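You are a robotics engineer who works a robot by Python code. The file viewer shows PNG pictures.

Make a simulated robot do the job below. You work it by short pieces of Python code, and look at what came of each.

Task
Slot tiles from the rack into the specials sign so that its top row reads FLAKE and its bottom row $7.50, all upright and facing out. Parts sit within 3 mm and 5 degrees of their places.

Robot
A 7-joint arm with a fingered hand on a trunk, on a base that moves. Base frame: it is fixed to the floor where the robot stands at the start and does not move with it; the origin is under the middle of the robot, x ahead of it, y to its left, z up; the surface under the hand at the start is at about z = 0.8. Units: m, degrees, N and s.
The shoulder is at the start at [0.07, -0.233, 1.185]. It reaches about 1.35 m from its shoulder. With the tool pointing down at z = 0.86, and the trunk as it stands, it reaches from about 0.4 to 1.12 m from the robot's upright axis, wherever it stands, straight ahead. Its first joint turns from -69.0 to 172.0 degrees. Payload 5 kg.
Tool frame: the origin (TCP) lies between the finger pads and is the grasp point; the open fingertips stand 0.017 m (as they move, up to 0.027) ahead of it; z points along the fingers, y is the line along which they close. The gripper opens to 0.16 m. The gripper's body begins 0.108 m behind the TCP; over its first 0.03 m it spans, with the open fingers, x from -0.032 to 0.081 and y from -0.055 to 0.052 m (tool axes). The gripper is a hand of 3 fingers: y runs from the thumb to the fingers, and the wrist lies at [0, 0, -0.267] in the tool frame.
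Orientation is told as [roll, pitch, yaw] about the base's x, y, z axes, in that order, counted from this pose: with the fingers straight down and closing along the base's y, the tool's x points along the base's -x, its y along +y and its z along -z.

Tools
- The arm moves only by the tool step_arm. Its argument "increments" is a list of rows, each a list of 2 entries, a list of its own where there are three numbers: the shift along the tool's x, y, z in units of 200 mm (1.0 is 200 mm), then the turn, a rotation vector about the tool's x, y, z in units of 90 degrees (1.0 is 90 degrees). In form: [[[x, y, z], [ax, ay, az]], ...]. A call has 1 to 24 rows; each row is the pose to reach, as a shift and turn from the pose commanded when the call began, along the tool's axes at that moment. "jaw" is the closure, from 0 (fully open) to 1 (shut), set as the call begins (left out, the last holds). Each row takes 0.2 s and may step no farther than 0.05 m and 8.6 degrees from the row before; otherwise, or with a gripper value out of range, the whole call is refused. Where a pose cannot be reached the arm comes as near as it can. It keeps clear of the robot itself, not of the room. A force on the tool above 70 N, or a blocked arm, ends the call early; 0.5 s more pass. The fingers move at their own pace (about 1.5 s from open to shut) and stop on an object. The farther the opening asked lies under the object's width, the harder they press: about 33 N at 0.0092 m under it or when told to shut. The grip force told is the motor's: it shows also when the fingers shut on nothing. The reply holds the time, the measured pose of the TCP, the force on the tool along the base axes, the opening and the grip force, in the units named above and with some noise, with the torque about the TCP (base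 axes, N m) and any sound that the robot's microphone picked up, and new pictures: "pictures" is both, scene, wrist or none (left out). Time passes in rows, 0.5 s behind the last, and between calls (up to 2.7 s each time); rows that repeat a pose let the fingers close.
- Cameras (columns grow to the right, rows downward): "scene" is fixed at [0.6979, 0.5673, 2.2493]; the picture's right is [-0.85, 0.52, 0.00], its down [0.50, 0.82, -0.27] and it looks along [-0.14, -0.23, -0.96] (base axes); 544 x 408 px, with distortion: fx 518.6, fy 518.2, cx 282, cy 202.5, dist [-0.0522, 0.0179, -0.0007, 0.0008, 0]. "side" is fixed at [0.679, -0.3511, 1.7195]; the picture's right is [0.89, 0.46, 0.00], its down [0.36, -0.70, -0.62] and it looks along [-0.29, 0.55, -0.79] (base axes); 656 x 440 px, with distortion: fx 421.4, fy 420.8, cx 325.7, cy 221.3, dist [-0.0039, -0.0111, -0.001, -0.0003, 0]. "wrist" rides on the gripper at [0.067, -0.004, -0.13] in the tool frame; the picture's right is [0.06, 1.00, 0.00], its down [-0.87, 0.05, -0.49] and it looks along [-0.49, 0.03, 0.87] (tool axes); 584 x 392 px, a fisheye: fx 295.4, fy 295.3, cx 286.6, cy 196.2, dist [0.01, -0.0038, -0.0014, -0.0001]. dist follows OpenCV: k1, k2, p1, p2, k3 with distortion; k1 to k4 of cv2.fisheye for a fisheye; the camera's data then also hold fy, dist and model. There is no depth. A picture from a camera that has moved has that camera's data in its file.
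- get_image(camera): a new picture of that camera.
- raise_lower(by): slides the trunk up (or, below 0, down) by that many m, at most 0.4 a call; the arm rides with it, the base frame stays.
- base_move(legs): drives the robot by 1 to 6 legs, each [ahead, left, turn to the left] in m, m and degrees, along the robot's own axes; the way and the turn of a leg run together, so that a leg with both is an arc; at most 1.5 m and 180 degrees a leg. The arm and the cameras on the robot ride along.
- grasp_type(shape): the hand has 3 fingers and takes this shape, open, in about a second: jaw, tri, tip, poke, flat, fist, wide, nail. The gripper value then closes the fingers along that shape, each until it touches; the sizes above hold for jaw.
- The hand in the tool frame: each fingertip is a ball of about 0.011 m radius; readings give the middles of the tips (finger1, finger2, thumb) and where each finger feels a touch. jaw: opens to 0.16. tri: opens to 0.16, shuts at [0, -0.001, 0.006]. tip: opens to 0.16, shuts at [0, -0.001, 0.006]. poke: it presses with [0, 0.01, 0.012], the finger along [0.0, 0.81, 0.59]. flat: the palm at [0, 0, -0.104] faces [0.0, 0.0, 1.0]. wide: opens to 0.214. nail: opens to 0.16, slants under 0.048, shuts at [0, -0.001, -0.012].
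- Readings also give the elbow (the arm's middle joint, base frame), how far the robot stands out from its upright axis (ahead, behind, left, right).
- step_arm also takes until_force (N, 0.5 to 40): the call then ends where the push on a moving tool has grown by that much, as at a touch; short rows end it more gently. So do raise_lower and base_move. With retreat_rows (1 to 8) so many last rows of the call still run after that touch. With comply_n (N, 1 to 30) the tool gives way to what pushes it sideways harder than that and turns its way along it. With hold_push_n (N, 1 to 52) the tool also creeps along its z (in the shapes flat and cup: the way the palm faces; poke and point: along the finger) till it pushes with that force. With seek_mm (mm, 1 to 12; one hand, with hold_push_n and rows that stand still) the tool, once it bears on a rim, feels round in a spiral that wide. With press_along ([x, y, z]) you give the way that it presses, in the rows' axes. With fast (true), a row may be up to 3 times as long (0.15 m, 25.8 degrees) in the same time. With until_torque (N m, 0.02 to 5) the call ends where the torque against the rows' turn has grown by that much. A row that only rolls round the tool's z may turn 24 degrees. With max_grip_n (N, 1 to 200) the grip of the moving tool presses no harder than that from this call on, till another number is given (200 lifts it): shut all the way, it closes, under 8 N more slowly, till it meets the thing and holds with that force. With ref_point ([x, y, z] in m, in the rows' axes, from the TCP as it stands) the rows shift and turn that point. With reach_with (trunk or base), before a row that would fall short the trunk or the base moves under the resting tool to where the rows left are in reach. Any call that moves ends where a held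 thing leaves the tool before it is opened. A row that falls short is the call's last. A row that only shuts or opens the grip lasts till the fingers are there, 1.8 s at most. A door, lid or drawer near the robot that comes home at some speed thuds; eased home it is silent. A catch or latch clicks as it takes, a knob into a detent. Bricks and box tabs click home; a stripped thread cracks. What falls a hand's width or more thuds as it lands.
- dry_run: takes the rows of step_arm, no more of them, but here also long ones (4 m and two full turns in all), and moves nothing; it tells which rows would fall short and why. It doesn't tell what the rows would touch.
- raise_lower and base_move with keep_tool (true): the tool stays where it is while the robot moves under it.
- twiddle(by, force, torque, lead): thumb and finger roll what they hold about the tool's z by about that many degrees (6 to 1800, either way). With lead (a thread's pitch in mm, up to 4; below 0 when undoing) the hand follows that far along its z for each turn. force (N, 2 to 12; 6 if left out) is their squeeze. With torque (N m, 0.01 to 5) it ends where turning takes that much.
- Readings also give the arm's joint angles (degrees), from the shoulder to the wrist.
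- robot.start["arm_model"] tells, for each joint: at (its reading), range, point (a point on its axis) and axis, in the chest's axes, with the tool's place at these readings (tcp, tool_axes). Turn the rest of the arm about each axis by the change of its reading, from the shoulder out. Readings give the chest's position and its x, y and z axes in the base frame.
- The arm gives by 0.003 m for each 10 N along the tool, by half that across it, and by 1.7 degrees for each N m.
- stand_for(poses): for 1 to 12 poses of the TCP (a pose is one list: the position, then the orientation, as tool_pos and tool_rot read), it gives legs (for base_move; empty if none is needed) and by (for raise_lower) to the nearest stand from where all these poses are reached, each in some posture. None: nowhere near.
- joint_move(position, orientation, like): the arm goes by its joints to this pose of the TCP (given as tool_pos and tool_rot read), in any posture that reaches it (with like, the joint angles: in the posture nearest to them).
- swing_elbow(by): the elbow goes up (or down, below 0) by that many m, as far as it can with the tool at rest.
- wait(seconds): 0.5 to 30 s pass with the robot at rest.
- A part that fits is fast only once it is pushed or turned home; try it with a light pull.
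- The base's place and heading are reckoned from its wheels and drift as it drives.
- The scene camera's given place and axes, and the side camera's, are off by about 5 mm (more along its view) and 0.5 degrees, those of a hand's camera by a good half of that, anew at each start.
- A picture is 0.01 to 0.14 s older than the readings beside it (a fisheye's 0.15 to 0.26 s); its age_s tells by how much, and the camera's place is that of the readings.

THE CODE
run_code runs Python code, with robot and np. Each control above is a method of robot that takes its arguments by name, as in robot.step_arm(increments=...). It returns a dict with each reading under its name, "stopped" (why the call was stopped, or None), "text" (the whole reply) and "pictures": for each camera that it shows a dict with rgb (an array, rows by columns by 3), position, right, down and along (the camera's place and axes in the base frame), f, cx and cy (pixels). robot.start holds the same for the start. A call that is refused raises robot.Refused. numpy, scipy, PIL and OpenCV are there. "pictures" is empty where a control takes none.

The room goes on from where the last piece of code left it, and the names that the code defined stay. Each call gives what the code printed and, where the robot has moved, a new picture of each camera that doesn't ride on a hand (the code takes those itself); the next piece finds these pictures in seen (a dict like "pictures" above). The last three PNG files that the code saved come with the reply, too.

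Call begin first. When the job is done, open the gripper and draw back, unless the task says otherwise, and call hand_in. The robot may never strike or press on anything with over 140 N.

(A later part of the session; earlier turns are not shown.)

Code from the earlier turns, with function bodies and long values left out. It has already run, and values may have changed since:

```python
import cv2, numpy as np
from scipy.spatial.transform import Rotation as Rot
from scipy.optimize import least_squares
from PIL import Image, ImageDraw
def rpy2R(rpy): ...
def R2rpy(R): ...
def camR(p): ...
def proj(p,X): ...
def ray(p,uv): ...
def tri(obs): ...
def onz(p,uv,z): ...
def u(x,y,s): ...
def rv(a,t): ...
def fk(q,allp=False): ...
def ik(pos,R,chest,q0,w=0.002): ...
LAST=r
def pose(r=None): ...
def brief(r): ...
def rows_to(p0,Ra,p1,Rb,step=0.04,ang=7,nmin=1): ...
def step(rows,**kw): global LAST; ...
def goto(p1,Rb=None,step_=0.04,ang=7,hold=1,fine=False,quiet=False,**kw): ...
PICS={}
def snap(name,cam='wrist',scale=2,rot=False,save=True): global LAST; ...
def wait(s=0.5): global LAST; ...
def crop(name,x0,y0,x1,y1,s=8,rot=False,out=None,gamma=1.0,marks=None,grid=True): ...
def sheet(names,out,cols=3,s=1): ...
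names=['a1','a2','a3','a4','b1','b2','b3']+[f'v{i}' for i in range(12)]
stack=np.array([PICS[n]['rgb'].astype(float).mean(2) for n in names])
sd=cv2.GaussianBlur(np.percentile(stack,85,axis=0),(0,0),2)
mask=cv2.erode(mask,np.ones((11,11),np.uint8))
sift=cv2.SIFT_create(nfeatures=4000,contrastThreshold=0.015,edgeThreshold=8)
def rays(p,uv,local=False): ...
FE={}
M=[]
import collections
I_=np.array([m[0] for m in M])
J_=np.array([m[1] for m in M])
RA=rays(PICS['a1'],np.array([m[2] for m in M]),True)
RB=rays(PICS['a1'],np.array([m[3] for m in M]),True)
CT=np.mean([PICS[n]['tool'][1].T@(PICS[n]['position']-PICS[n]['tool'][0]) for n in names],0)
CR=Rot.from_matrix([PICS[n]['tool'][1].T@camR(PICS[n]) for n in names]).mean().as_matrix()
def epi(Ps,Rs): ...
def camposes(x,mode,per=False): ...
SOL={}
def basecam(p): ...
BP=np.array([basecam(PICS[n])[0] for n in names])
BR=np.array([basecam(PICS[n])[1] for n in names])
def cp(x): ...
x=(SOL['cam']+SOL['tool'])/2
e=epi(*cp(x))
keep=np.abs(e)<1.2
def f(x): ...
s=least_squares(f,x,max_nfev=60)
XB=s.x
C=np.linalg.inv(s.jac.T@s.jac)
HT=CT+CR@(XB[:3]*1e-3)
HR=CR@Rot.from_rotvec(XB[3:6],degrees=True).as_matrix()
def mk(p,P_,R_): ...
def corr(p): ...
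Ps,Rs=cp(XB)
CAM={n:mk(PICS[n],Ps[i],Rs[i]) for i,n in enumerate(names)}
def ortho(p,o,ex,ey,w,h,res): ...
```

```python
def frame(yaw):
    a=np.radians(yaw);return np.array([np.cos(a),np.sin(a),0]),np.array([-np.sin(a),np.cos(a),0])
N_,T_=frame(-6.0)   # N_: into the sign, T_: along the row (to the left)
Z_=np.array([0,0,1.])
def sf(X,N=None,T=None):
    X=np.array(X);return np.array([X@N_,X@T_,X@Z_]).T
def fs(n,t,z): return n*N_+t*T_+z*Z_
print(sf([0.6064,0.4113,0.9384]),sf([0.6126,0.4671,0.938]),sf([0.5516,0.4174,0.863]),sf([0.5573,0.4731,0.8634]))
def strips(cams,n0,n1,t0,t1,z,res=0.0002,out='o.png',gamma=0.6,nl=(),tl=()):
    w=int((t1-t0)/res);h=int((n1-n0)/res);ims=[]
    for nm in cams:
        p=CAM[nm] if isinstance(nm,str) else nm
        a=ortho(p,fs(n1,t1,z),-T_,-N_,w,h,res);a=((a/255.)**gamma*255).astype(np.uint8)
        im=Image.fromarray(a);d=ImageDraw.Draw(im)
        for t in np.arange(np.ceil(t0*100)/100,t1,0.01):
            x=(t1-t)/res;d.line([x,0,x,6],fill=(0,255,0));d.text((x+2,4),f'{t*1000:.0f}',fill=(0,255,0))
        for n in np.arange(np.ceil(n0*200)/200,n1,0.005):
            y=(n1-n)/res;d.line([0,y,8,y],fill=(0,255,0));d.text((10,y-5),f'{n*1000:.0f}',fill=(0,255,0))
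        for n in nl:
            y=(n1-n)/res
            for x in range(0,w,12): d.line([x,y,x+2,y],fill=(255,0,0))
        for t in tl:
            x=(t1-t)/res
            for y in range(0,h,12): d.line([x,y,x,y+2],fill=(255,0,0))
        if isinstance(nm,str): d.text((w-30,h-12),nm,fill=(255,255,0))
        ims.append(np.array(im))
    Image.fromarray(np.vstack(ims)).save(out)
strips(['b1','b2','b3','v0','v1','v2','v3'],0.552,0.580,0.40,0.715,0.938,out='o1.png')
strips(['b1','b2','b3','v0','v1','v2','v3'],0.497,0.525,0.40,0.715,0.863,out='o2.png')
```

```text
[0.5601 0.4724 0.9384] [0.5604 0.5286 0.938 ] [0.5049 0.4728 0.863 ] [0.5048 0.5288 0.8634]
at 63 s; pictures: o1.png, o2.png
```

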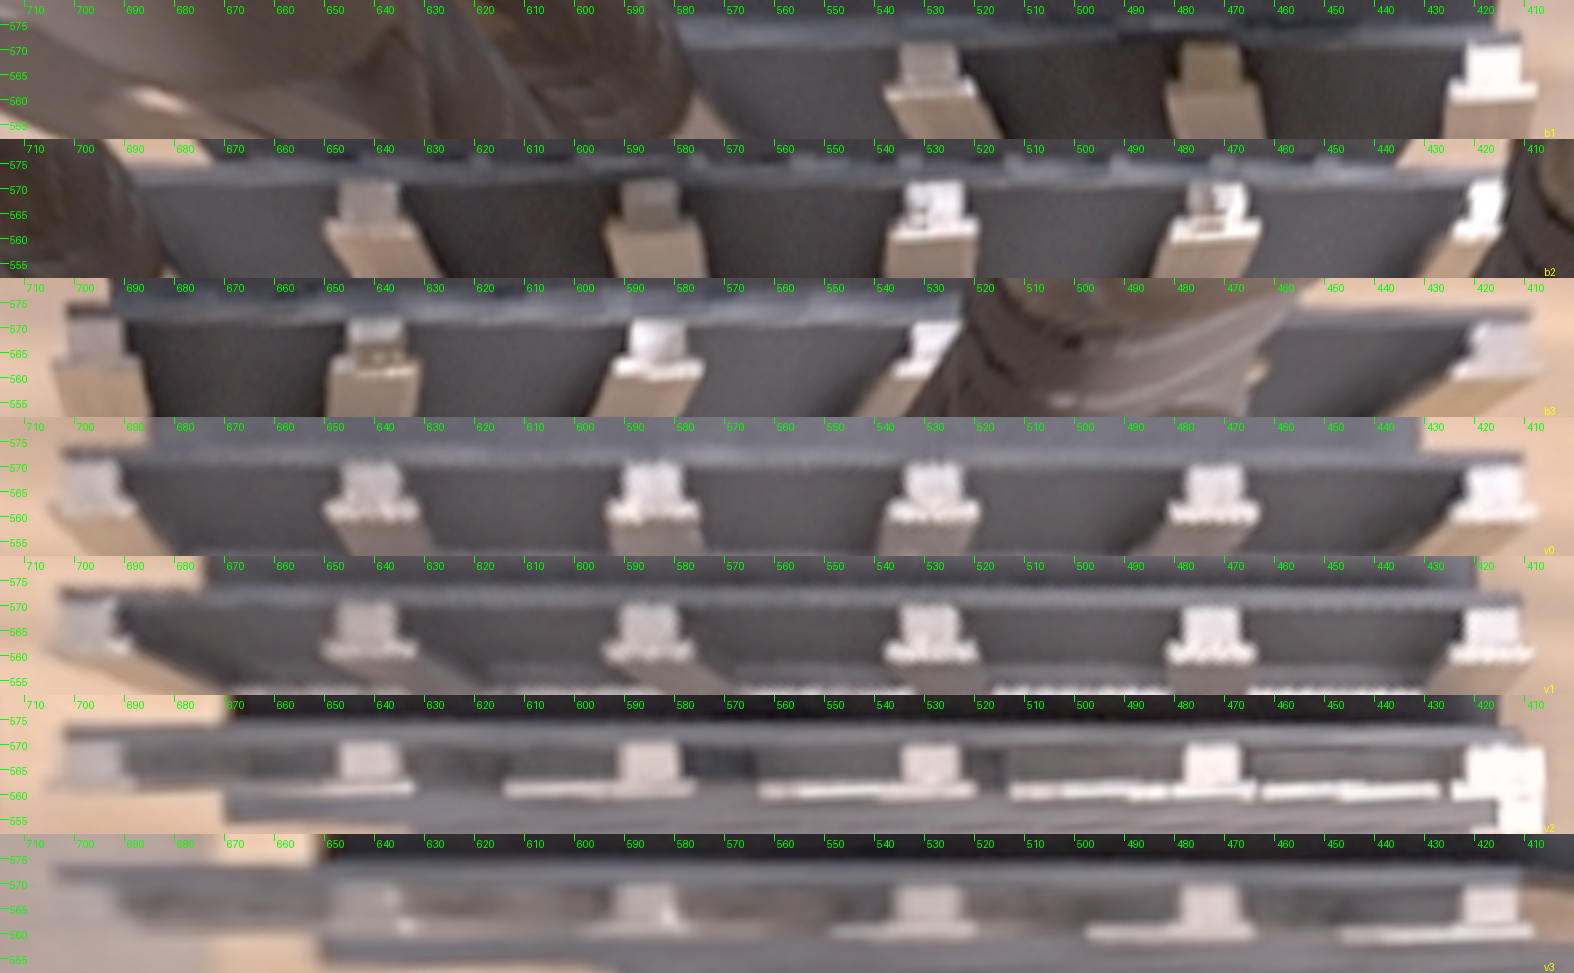

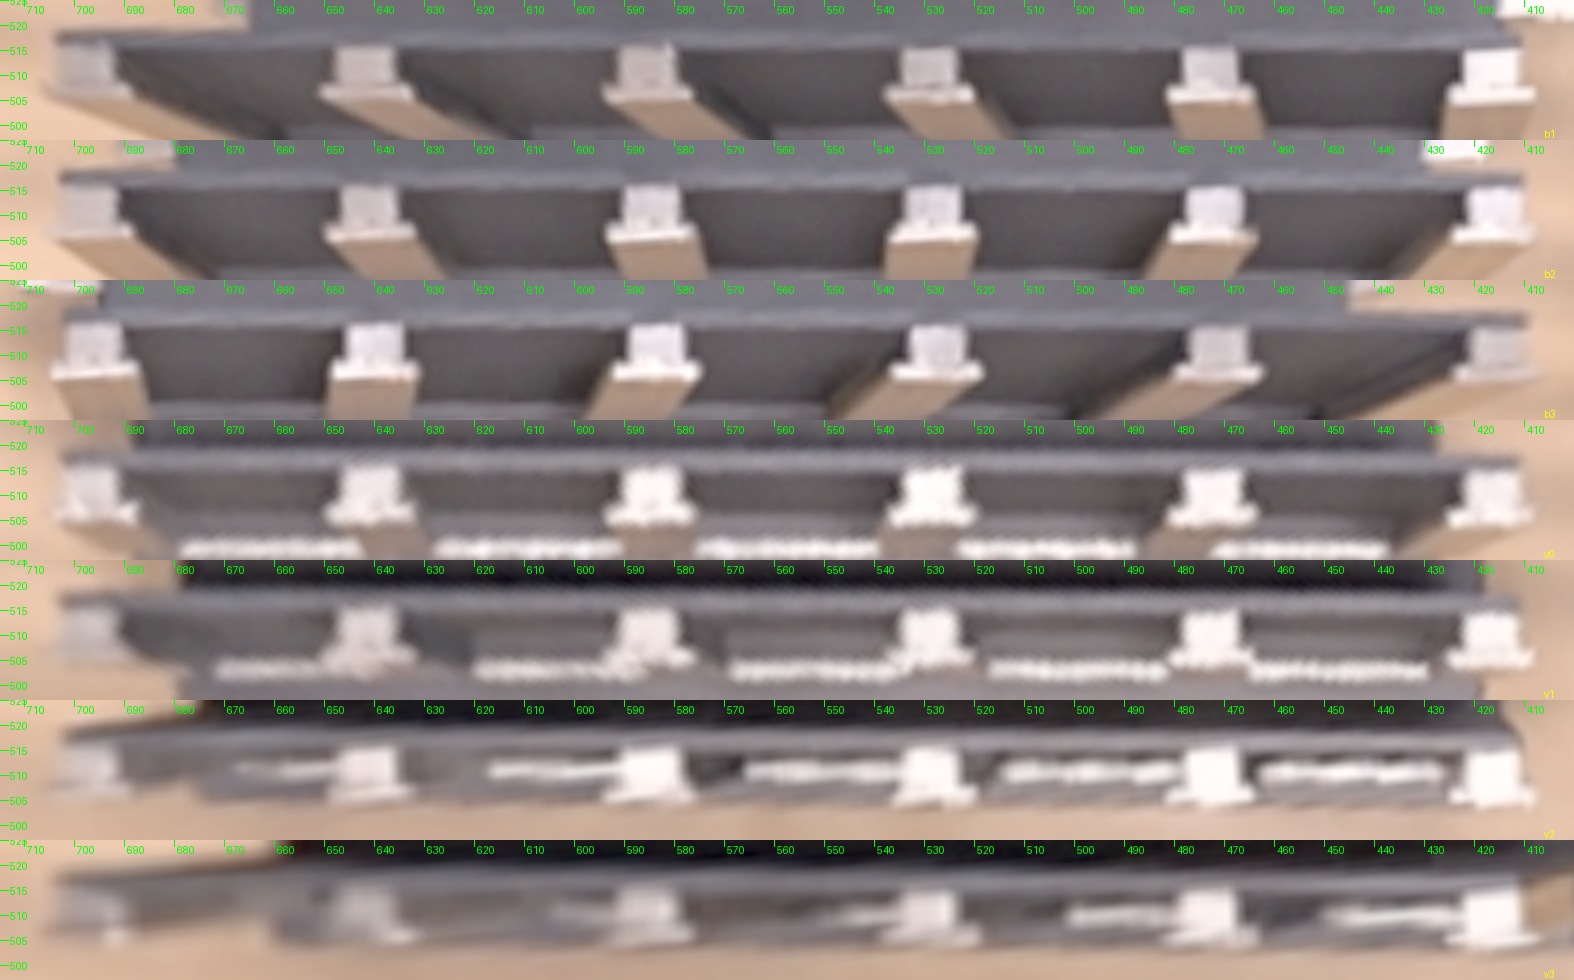

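```python
def ur(x,y): return u(1167-x,783-y,2)
for nm,o in {'F tl':[('a3',ur(657,407)),('a4',ur(392,399))],'F tr':[('a3',ur(749,411)),('a4',ur(484,402))],
 'H tl':[('a2',ur(636,401)),('a3',ur(391,392))],'H tr':[('a2',ur(733,406)),('a3',ur(481,396))],
 'A tl':[('a3',ur(645,625)),('a4',ur(363,611))],'A tr':[('a3',ur(748,626)),('a4',ur(462,623))],
 'P tl':[('a2',ur(624,624)),('a3',ur(364,598))],'P tr':[('a2',ur(729,627)),('a3',ur(458,609))]}.items():
    X,e=tri([(CAM[a],b) for a,b in o]);print(nm,X,sf(X),e)
strips(['a2','a3','a4','v6','v7','v8','v9'],0.535,0.568,-0.115,0.315,0.912,res=0.00027,out='o1.png',gamma=1.5)
strips(['a2','a3','a4','v6','v7','v8','v9'],0.445,0.478,-0.115,0.315,0.877,res=0.00027,out='o2.png',gamma=1.5)
```

```text
F tl [ 0.5509 -0.0018  0.9148] [0.5481 0.0558 0.9148] [0.0, 0.0]
F tr [ 0.5484 -0.0446  0.9133] [0.55   0.013  0.9133] [0.5, 0.5]
H tl [0.5663 0.122  0.9129] [0.5505 0.1805 0.9129] [0.1, 0.1]
H tr [0.5629 0.0781 0.9116] [0.5517 0.1365 0.9116] [0.1, 0.1]
A tl [0.4629 0.009  0.8794] [0.4594 0.0573 0.8794] [0.2, 0.2]
A tr [ 0.4588 -0.0352  0.8791] [0.46   0.0129 0.8791] [0.7, 0.7]
P tl [0.4765 0.1319 0.8785] [0.4601 0.181  0.8785] [0.2, 0.2]
P tr [0.4721 0.0883 0.8788] [0.4603 0.1371 0.8788] [0.3, 0.3]
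at 63 s; pictures: o1.png, o2.png
```

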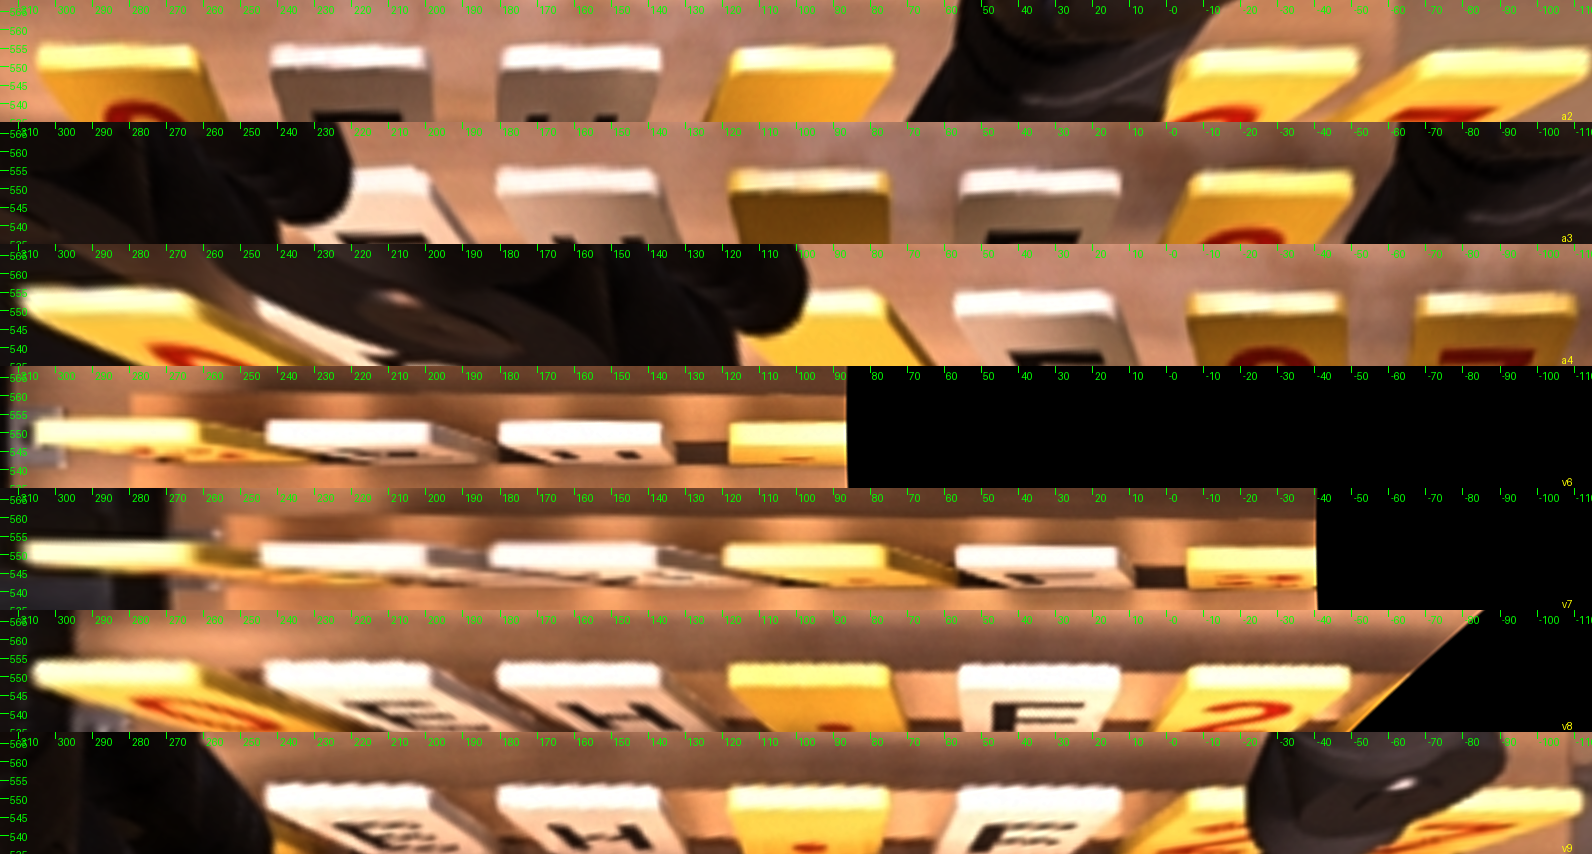

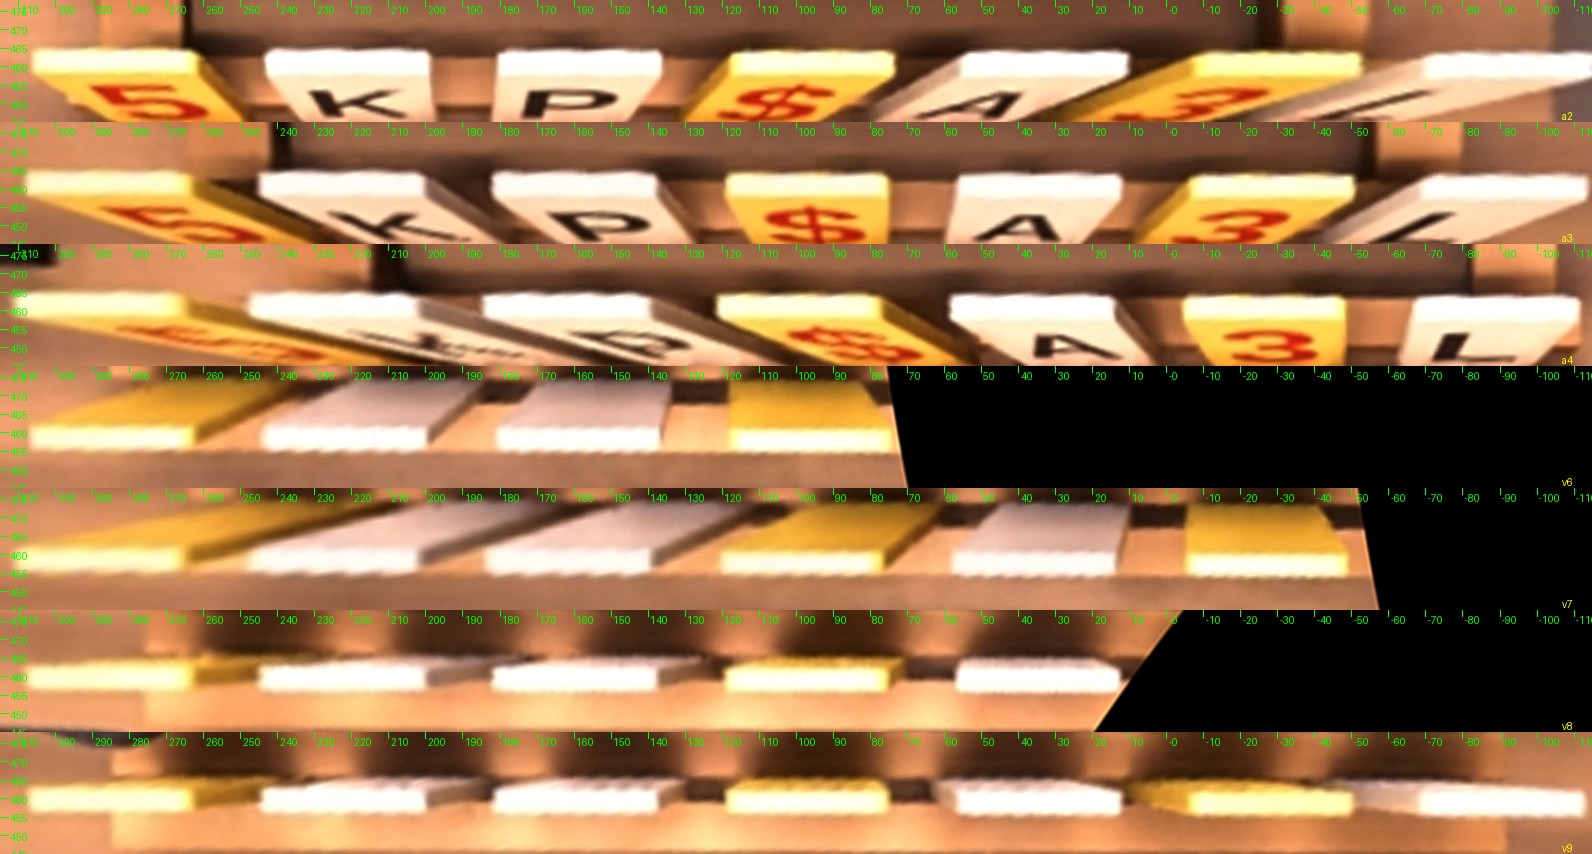

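```python
for o in [[('b1',ur(698,88)),('a1',ur(545,213))],[('b3',ur(510,86)),('v0',(302,292)),('v1',(862-584,311))],[('b1',ur(698,88)),('v3',(203,583-392)),('v1',(676-584,80))]]:
    X,e=tri([(CAM[a],b) for a,b in o]);print(X,sf(X),e)
YAW=83.8
RW=rpy2R([0,0,YAW])
goto([0.55,0.05,1.10],[0,0,0],hold=1,quiet=True)
goto([0.56,0.0,1.22],RW,hold=5,jaw=0.8);brief(wait(1));print(LAST['fingertips'],LAST['joint angles'])
snap('h1');snap('h1s',cam='side');
crop('h1s',200,60,440,340,4,out='h1s.png',gamma=0.7);
```

```text
[0.6597 0.3429 1.0558] [0.6202 0.41   1.0558] [1.0, 0.5]
[0.6816 0.631  1.0591] [0.6119 0.6988 1.0591] [1.0, 0.9, 1.4]
[0.6526 0.3456 1.0573] [0.6129 0.4119 1.0573] [2.3, 1.5, 2.8]
tool_pos=[0.5607, -0.0008, 1.2207] tool_rot=[0.0, -0.4, 83.4] wrist_force=[-0.7, 0.1, -0.4] mean force=[-0.2, -0.05, -0.25] torque=[0.02, 0.03, -0.01] width=0.0318 grasp_force=0.1 ["joints allow a turn about the tool's z of: [200.0, -140.0]"]
tool_pos=[0.5607, -0.0008, 1.2207] tool_rot=[0.0, -0.4, 83.4] wrist_force=[0.1, 0.8, -0.5] mean force=[0.24, 0.01, 0.05] torque=[0.0, -0.02, 0.02] width=0.0318 grasp_force=0.3 
[[0.0146, 0.0252, 0.0058], [-0.0143, 0.0256, 0.0058], [0.0007, -0.0279, 0.0053]] [133.8, 57.8, -131.1, 116.0, -78.2, 18.5, -30.9]
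at 70 s; pictures: scene, side, h1.png, h1s.png
```

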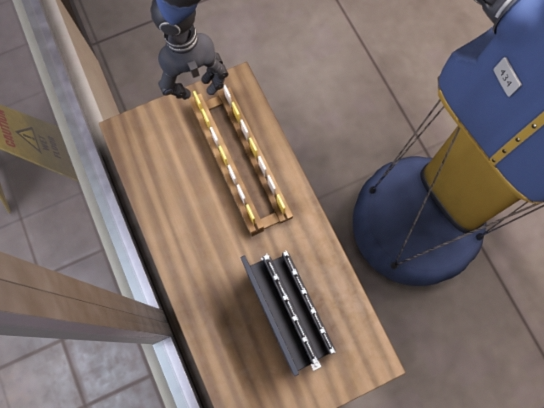

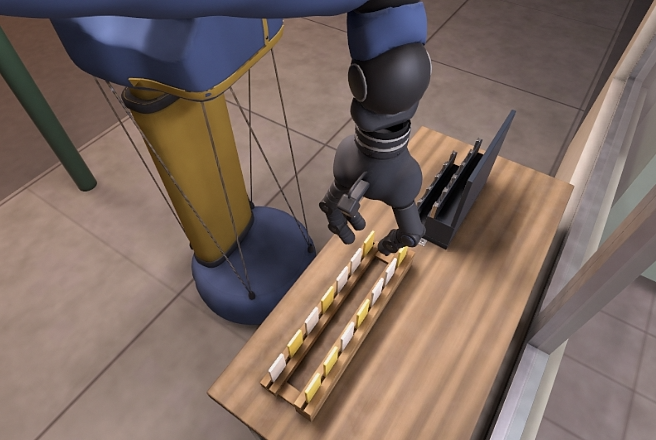

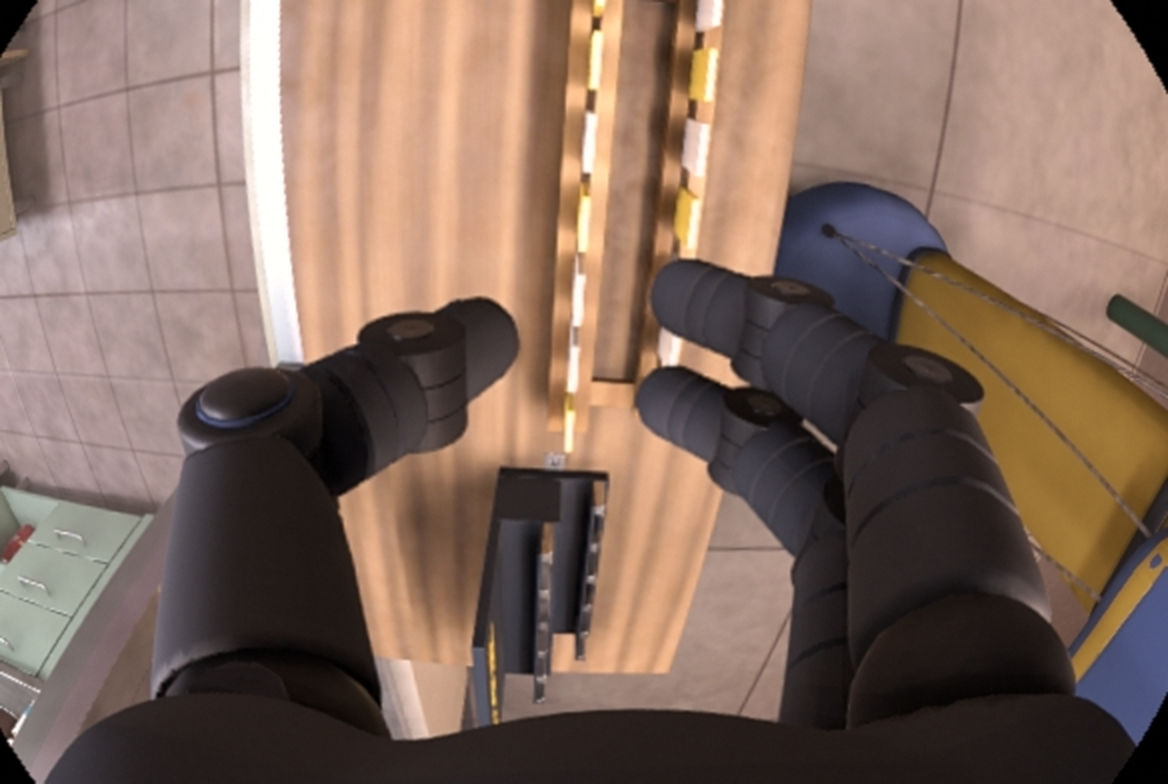

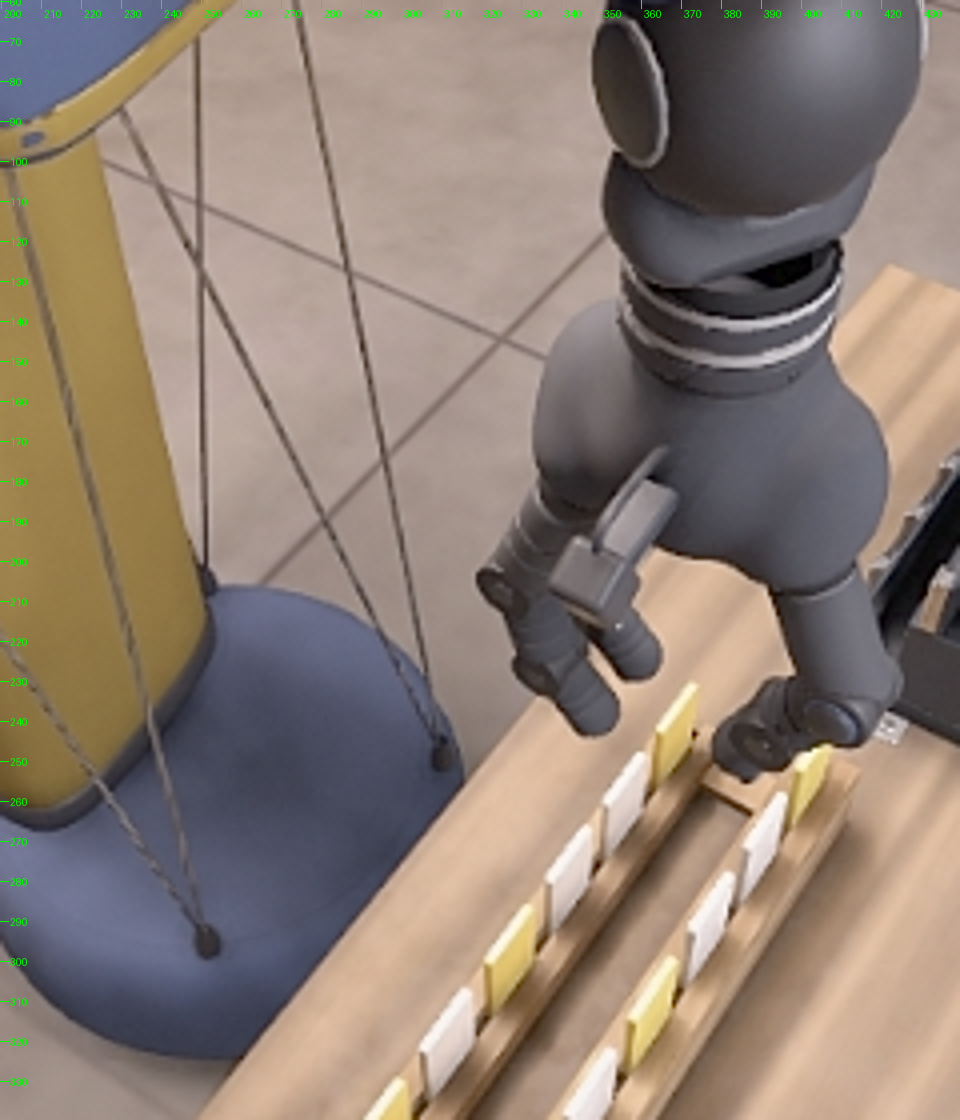

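```python
def toolcam(p): return mk(p,HT,HR)
def profile(p,x=0.0,res=0.0004,gamma=0.6):
    w=int(0.2/res);h=int(0.15/res)
    a=ortho(toolcam(p),[x,-0.1,-0.11],[0,1,0],[0,0,1],w,h,res);a=((a/255.)**gamma*255).astype(np.uint8)
    im=Image.fromarray(a);d=ImageDraw.Draw(im)
    for y in range(-100,101,10):
        X=(y/1000+0.1)/res;d.text((X-6,h-12),str(y),fill=(0,255,0))
        for z in range(-110,41,10): Y=(z/1000+0.11)/res;d.ellipse([X-.5,Y-.5,X+.5,Y+.5],fill=(0,255,0))
    for z in range(-110,41,10): d.text((0,(z/1000+0.11)/res-5),str(z),fill=(0,255,0))
    return np.array(im)
def still(n=2,**kw): return step([[[0,0,0],[0,0,0]]]*n,**kw)
pr=[];sd_=[]
for sh in ['jaw','tri','tip','nail','wide']:
    if sh!='jaw': LAST=robot.grasp_type(shape=sh)
    still(6,jaw=0.96);wait(0.5);print(sh,LAST['width'],LAST['fingertips'])
    p=snap('s_'+sh,save=False);pr.append(profile(p))
    q=snap('ss_'+sh,cam='side',save=False);sd_.append(np.array(crop(q,300,120,440,280,3,gamma=0.7)))
Image.fromarray(np.vstack([np.hstack(pr[:3]),np.hstack(pr[3:]+[pr[0]*0])])).save('prof.png')
Image.fromarray(np.vstack([np.hstack(sd_[:3]),np.hstack(sd_[3:]+[sd_[0]*0])])).save('sides.png')
sheet(['s_jaw','s_tri','s_tip','s_nail','s_wide'],'sheet.png')
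```

```text
jaw 0.0065 [[0.0155, 0.0128, 0.0062], [-0.0153, 0.0131, 0.0053], [0.0005, -0.0145, 0.0048]]
tri 0.0061 [[0.0154, 0.0125, 0.0052], [-0.0145, 0.013, 0.0057], [0.0, -0.0153, 0.0048]]
tip 0.0066 [[0.015, 0.0136, 0.0061], [-0.0156, 0.0131, 0.0062], [0.0007, -0.0153, 0.0046]]
nail 0.0061 [[0.0152, 0.0129, -0.0117], [-0.015, 0.0132, -0.0121], [0.0002, -0.015, -0.0138]]
wide 0.0084 [[0.0153, 0.0147, 0.0066], [-0.0152, 0.0149, 0.0056], [0.0007, -0.0172, 0.0049]]
at 95 s; pictures: scene, side, prof.png, sides.png, sheet.png
```

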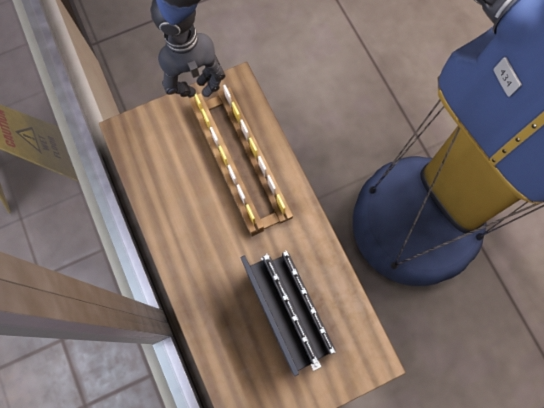

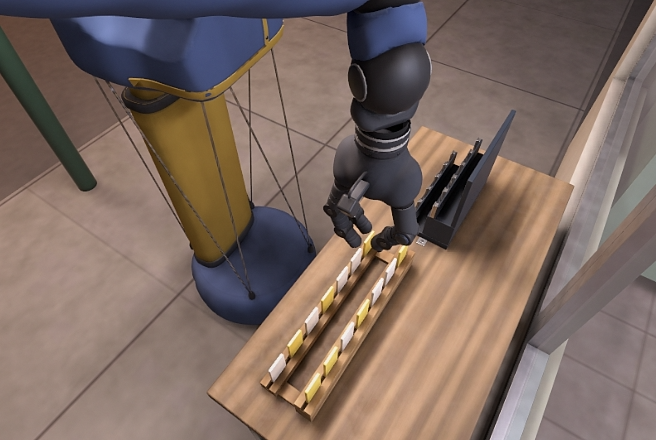

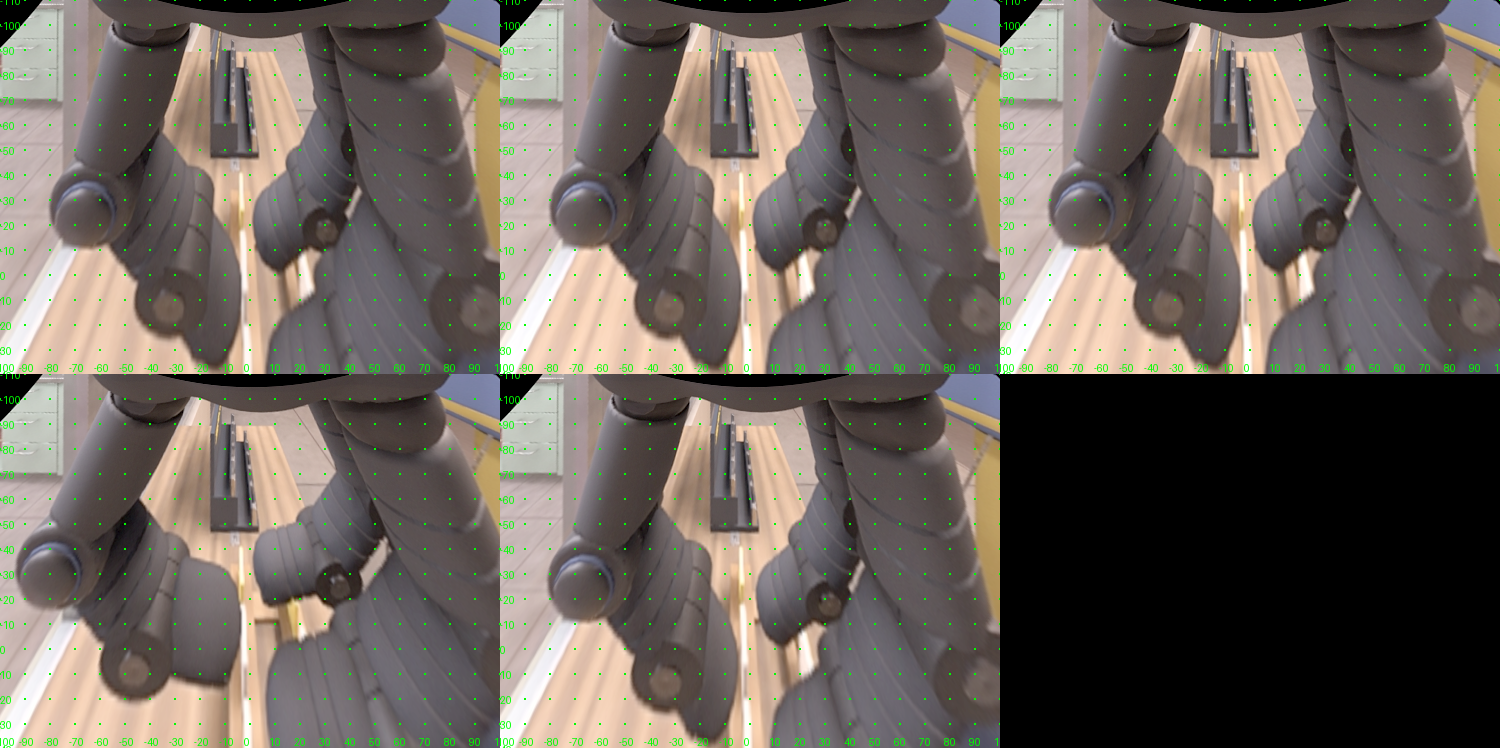

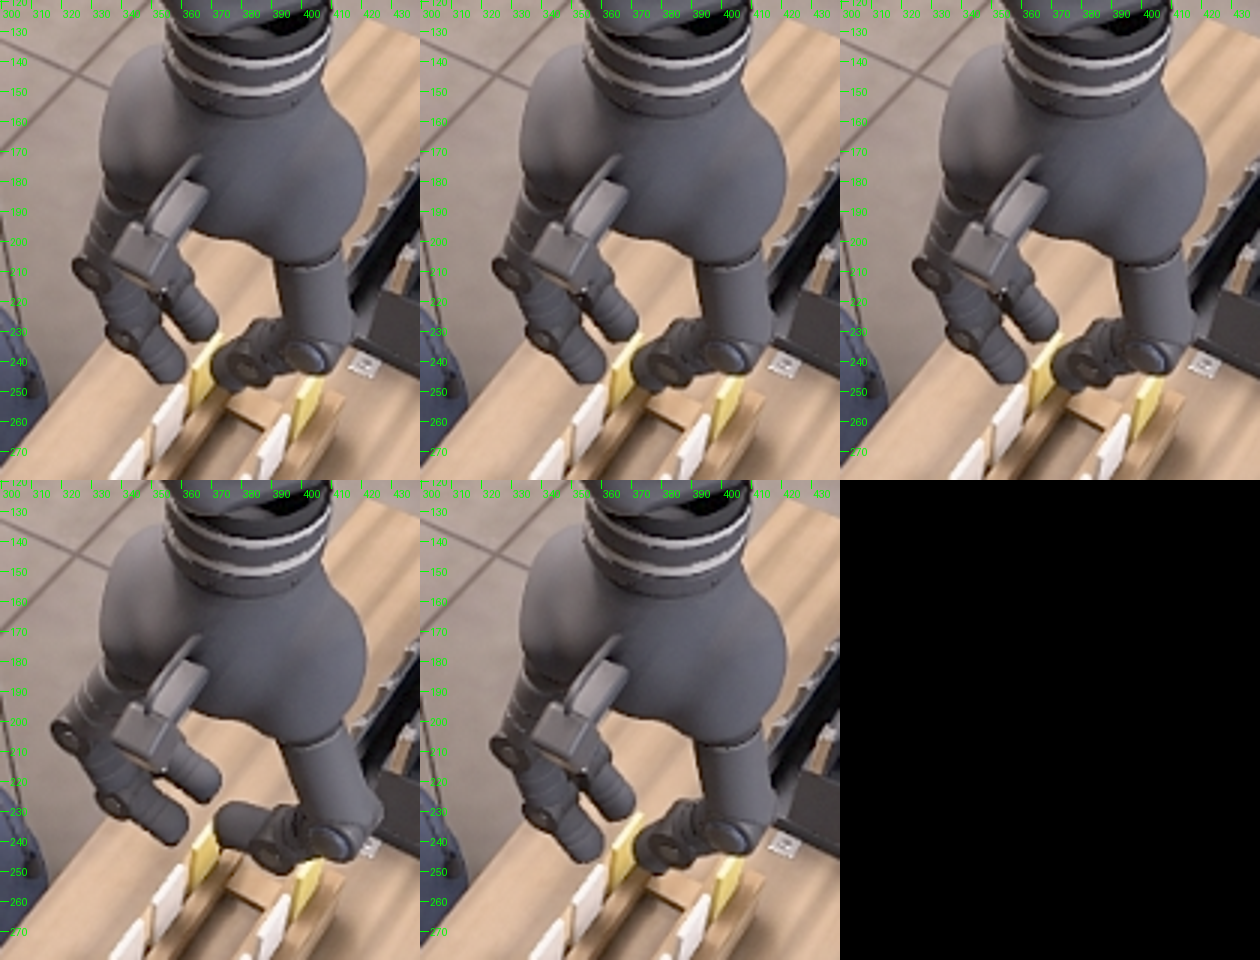

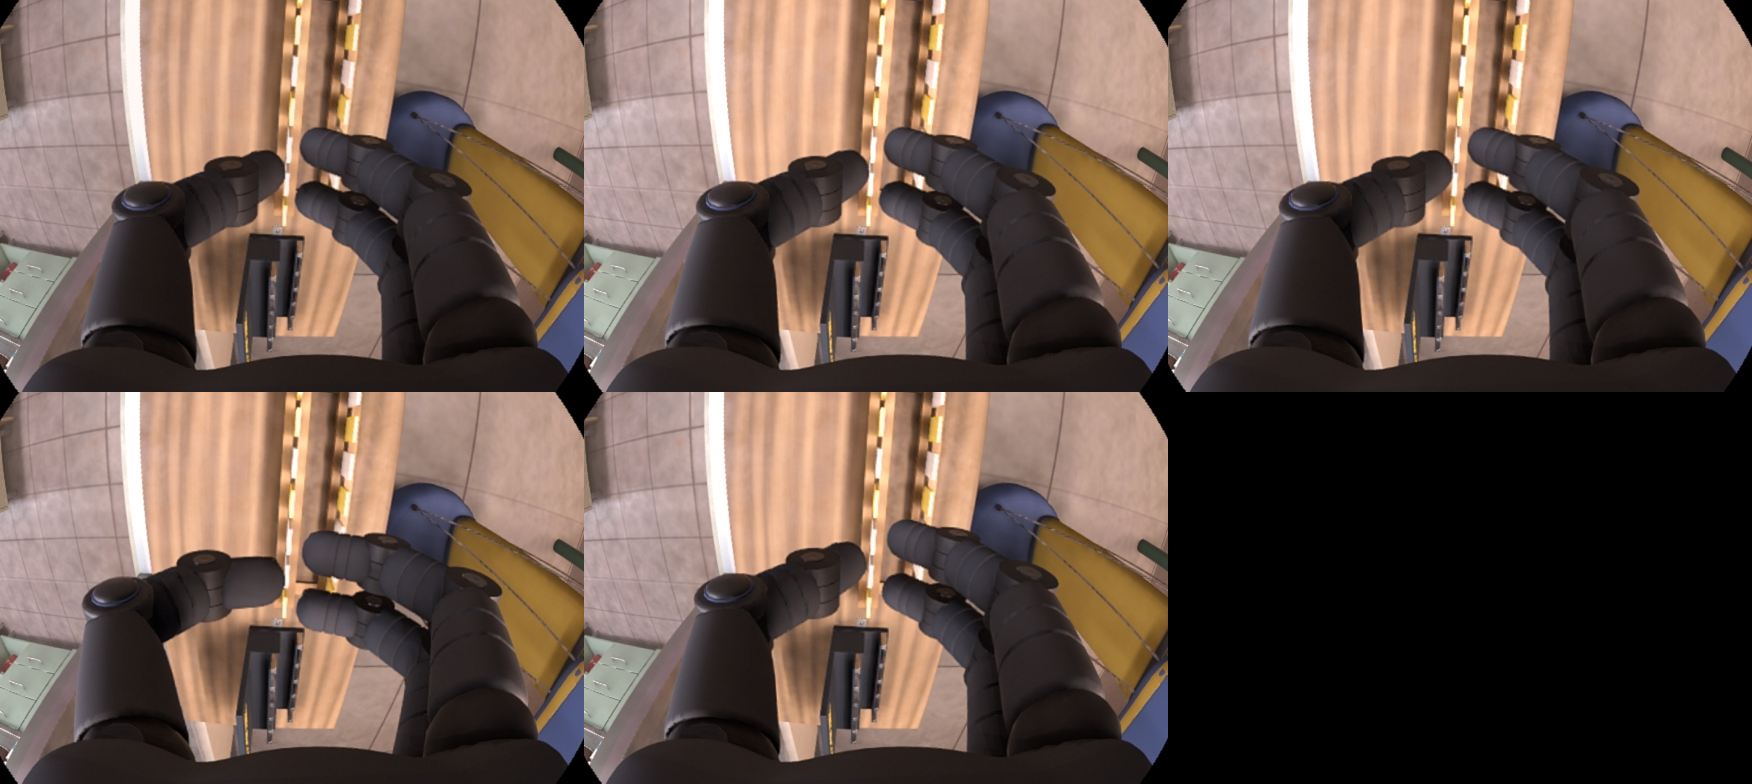

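```python
LAST=robot.grasp_type(shape='jaw')
still(6,jaw=0.82)
def settle(p1,Rb,tol=0.0004,atol=0.2,n=4,verbose=True):
    for it in range(n):
        p0,Ra=pose()
        e=np.linalg.norm(p0-p1);a=np.degrees(Rot.from_matrix(Ra.T@Rb).magnitude())
        if verbose: print('  err',(sf(p0-p1)*1000).round(1),round(a,2))
        if e<tol and a<atol: break
        rows=rows_to(p0,Ra,p1,Rb);step(rows+[rows[-1]]*2)
    return LAST
tgt=fs(0.459,0.097,0.93)
goto(fs(0.459,0.097,1.0),RW,hold=1)
goto(tgt,RW,hold=3)
settle(tgt,RW);brief(LAST);print(LAST['joint angles'])
p=snap('g1');CAM['g1']=corr(p)
strips(['g1','v6','v7','v9','a3'],0.445,0.478,-0.0,0.2,0.8795,res=0.00015,out='o2.png',gamma=1.5,nl=(0.457,0.463),tl=(0.076,0.118,0.014,0.056,0.138,0.18))
```

```text
tool_pos=[0.4671, 0.0444, 1.0012] tool_rot=[-0.1, 0.4, 83.9] wrist_force=[0.6, -0.1, -0.2] torque=[0.02, 0.01, 0.03] width=0.0275 grasp_force=0.1 ["joints allow a turn about the tool's z of: [190.0, -150.0]"]
tool_pos=[0.4663, 0.0486, 0.9298] tool_rot=[0.0, -0.1, 84.1] wrist_force=[-0.2, -0.2, -0.2] mean force=[0.54, 0.49, -1.16] torque=[-0.01, 0.01, -0.01] width=0.0275 grasp_force=0.1 ["joints allow a turn about the tool's z of: [190.0, -150.0]"]
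  err [-0.3  0.1 -0.2] 0.32
  err [-0.3  0.1 -0.3] 0.32
  err [-0.5 -0.3 -0.7] 0.42
  err [-0.3  0.4  0.1] 0.24
tool_pos=[0.4678, 0.049, 0.9302] tool_rot=[0.0, 0.1, 84.1] wrist_force=[1.0, 0.0, 0.7] mean force=[0.41, -0.26, -0.17] torque=[-0.04, 0.01, 0.01] width=0.0275 grasp_force=0.0 ["joints allow a turn about the tool's z of: [190.0, -150.0]"]
[95.2, 60.7, -122.7, 122.3, -64.4, -12.6, -25.4]
at 105 s; pictures: scene, side, g1.png, o2.png
```

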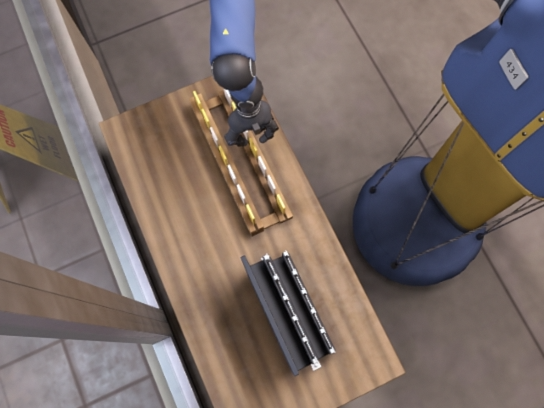

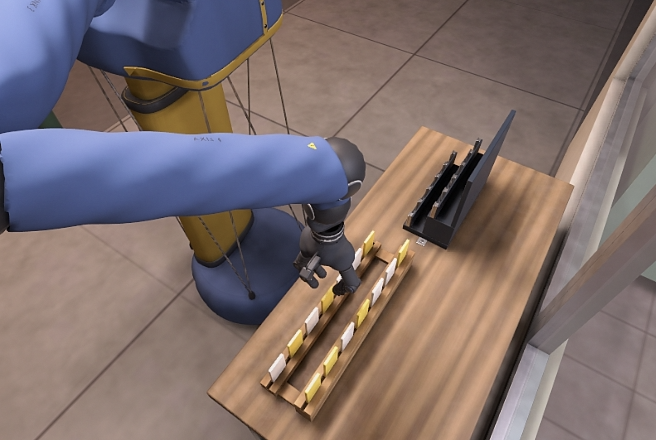

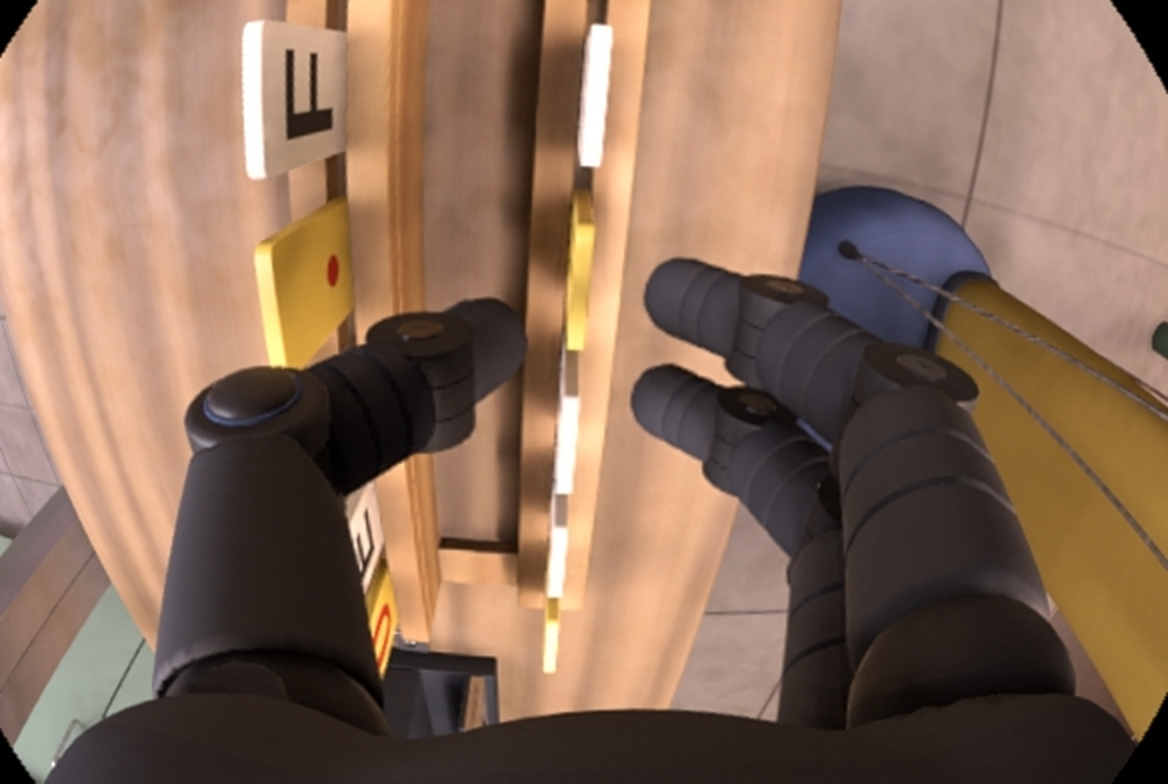

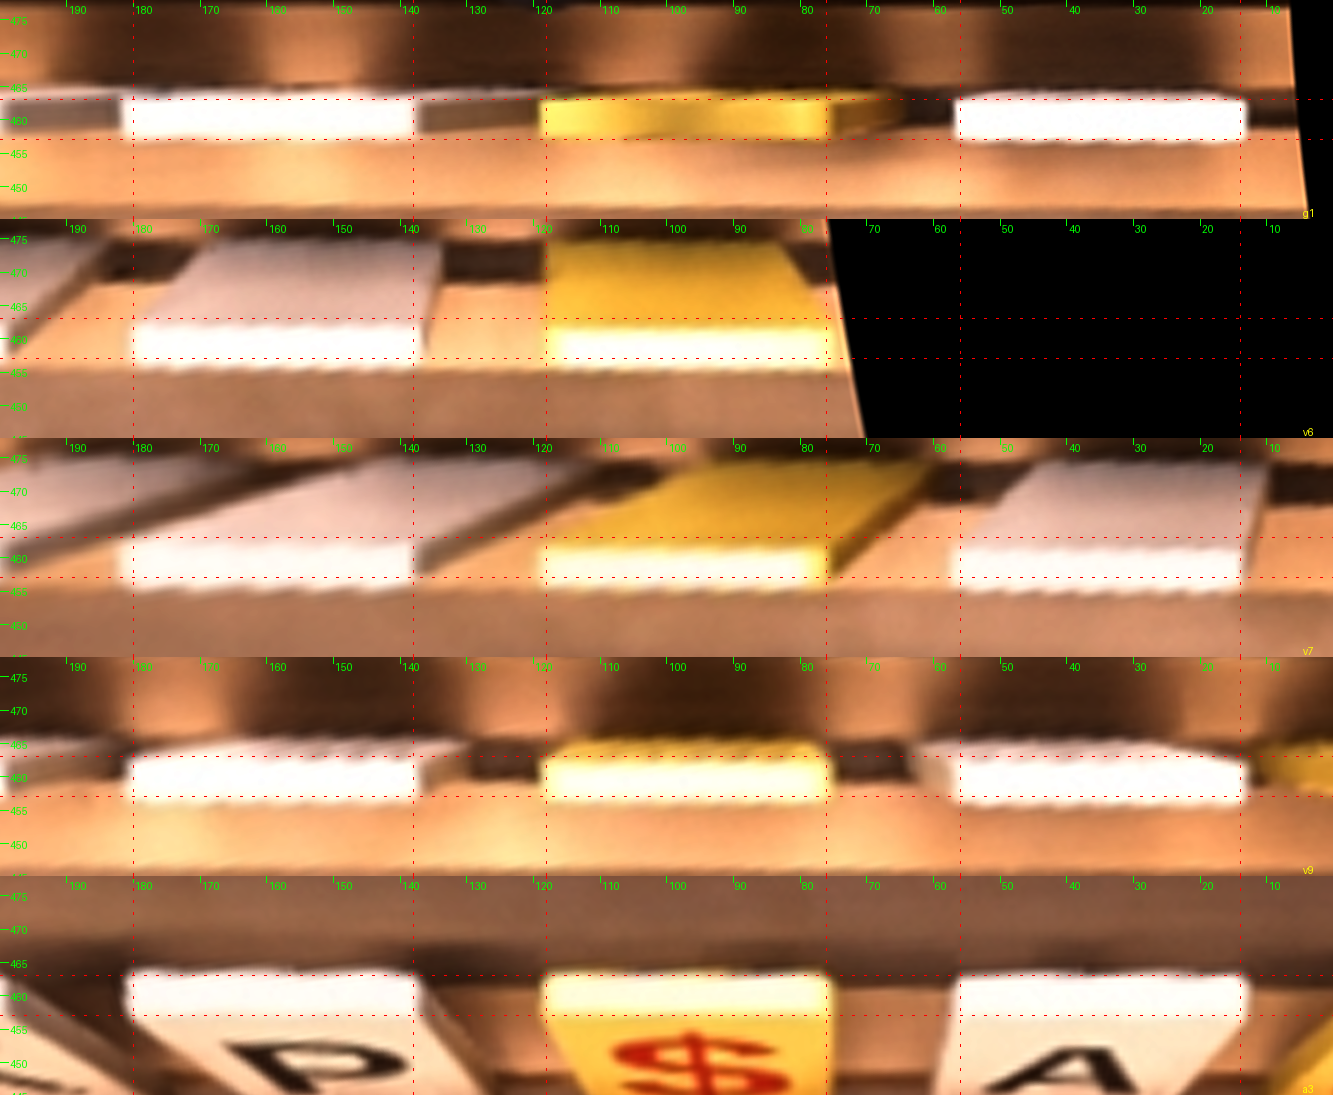

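```python
tgt=fs(0.4588,0.097,0.8765)
goto(tgt,RW,step_=0.01,hold=2,until_force=4)
settle(tgt,RW,tol=0.0007,atol=0.4,n=3)
print(sf(pose()[0]))
snap('g2')
r=still(4,jaw=1.0,max_grip_n=12);brief(r);print(r['fingertips'])
r=wait(0.5);brief(r);print(r['fingertips'],sf(pose()[0]))
snap('g3');
```

```text
tool_pos=[0.4639, 0.049, 0.877] tool_rot=[0.2, 0.0, 83.5] wrist_force=[0.2, -0.3, 0.0] mean force=[0.23, 0.45, -0.35] torque=[0.01, -0.03, -0.01] width=0.0275 grasp_force=0.0 ["joints allow a turn about the tool's z of: [200.0, -140.0]"]
  err [-2.6  0.2  0.5] 0.36
  err [ 0.3 -0.3 -0.7] 0.46
  err [-0.2  0.5 -0.1] 0.3
[0.4586 0.0975 0.8764]
tool_pos=[0.4663, 0.049, 0.8763] tool_rot=[0.2, -0.1, 83.6] wrist_force=[-1.2, 0.9, 0.3] mean force=[-0.14, -0.21, 0.19] torque=[0.03, 0.04, 0.0] width=0.0033 grasp_force=12.2 ['touch: [[0.0148, 0.002, 0.0058], [-0.0148, 0.0023, 0.0064], [-0.0005, -0.0038, 0.0038]]', "joints allow a turn about the tool's z of: [200.0, -140.0]"]
[[0.015, 0.0102, 0.0054], [-0.0153, 0.0094, 0.0057], [0.0, -0.0124, 0.0038]]
tool_pos=[0.4662, 0.049, 0.8763] tool_rot=[0.2, -0.1, 83.6] wrist_force=[0.4, -0.4, 0.1] mean force=[0.1, -0.38, -0.31] torque=[-0.02, 0.0, 0.0] width=0.0033 grasp_force=11.9 ['touch: [[0.0152, 0.0017, 0.0056], [-0.015, 0.0017, 0.0061], [-0.0004, -0.004, 0.004]]']
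[[0.015, 0.0102, 0.0054], [-0.0153, 0.0094, 0.0057], [0.0, -0.0124, 0.0038]] [0.4585 0.0975 0.8763]
at 112 s; pictures: scene, side, g2.png, g3.png
```

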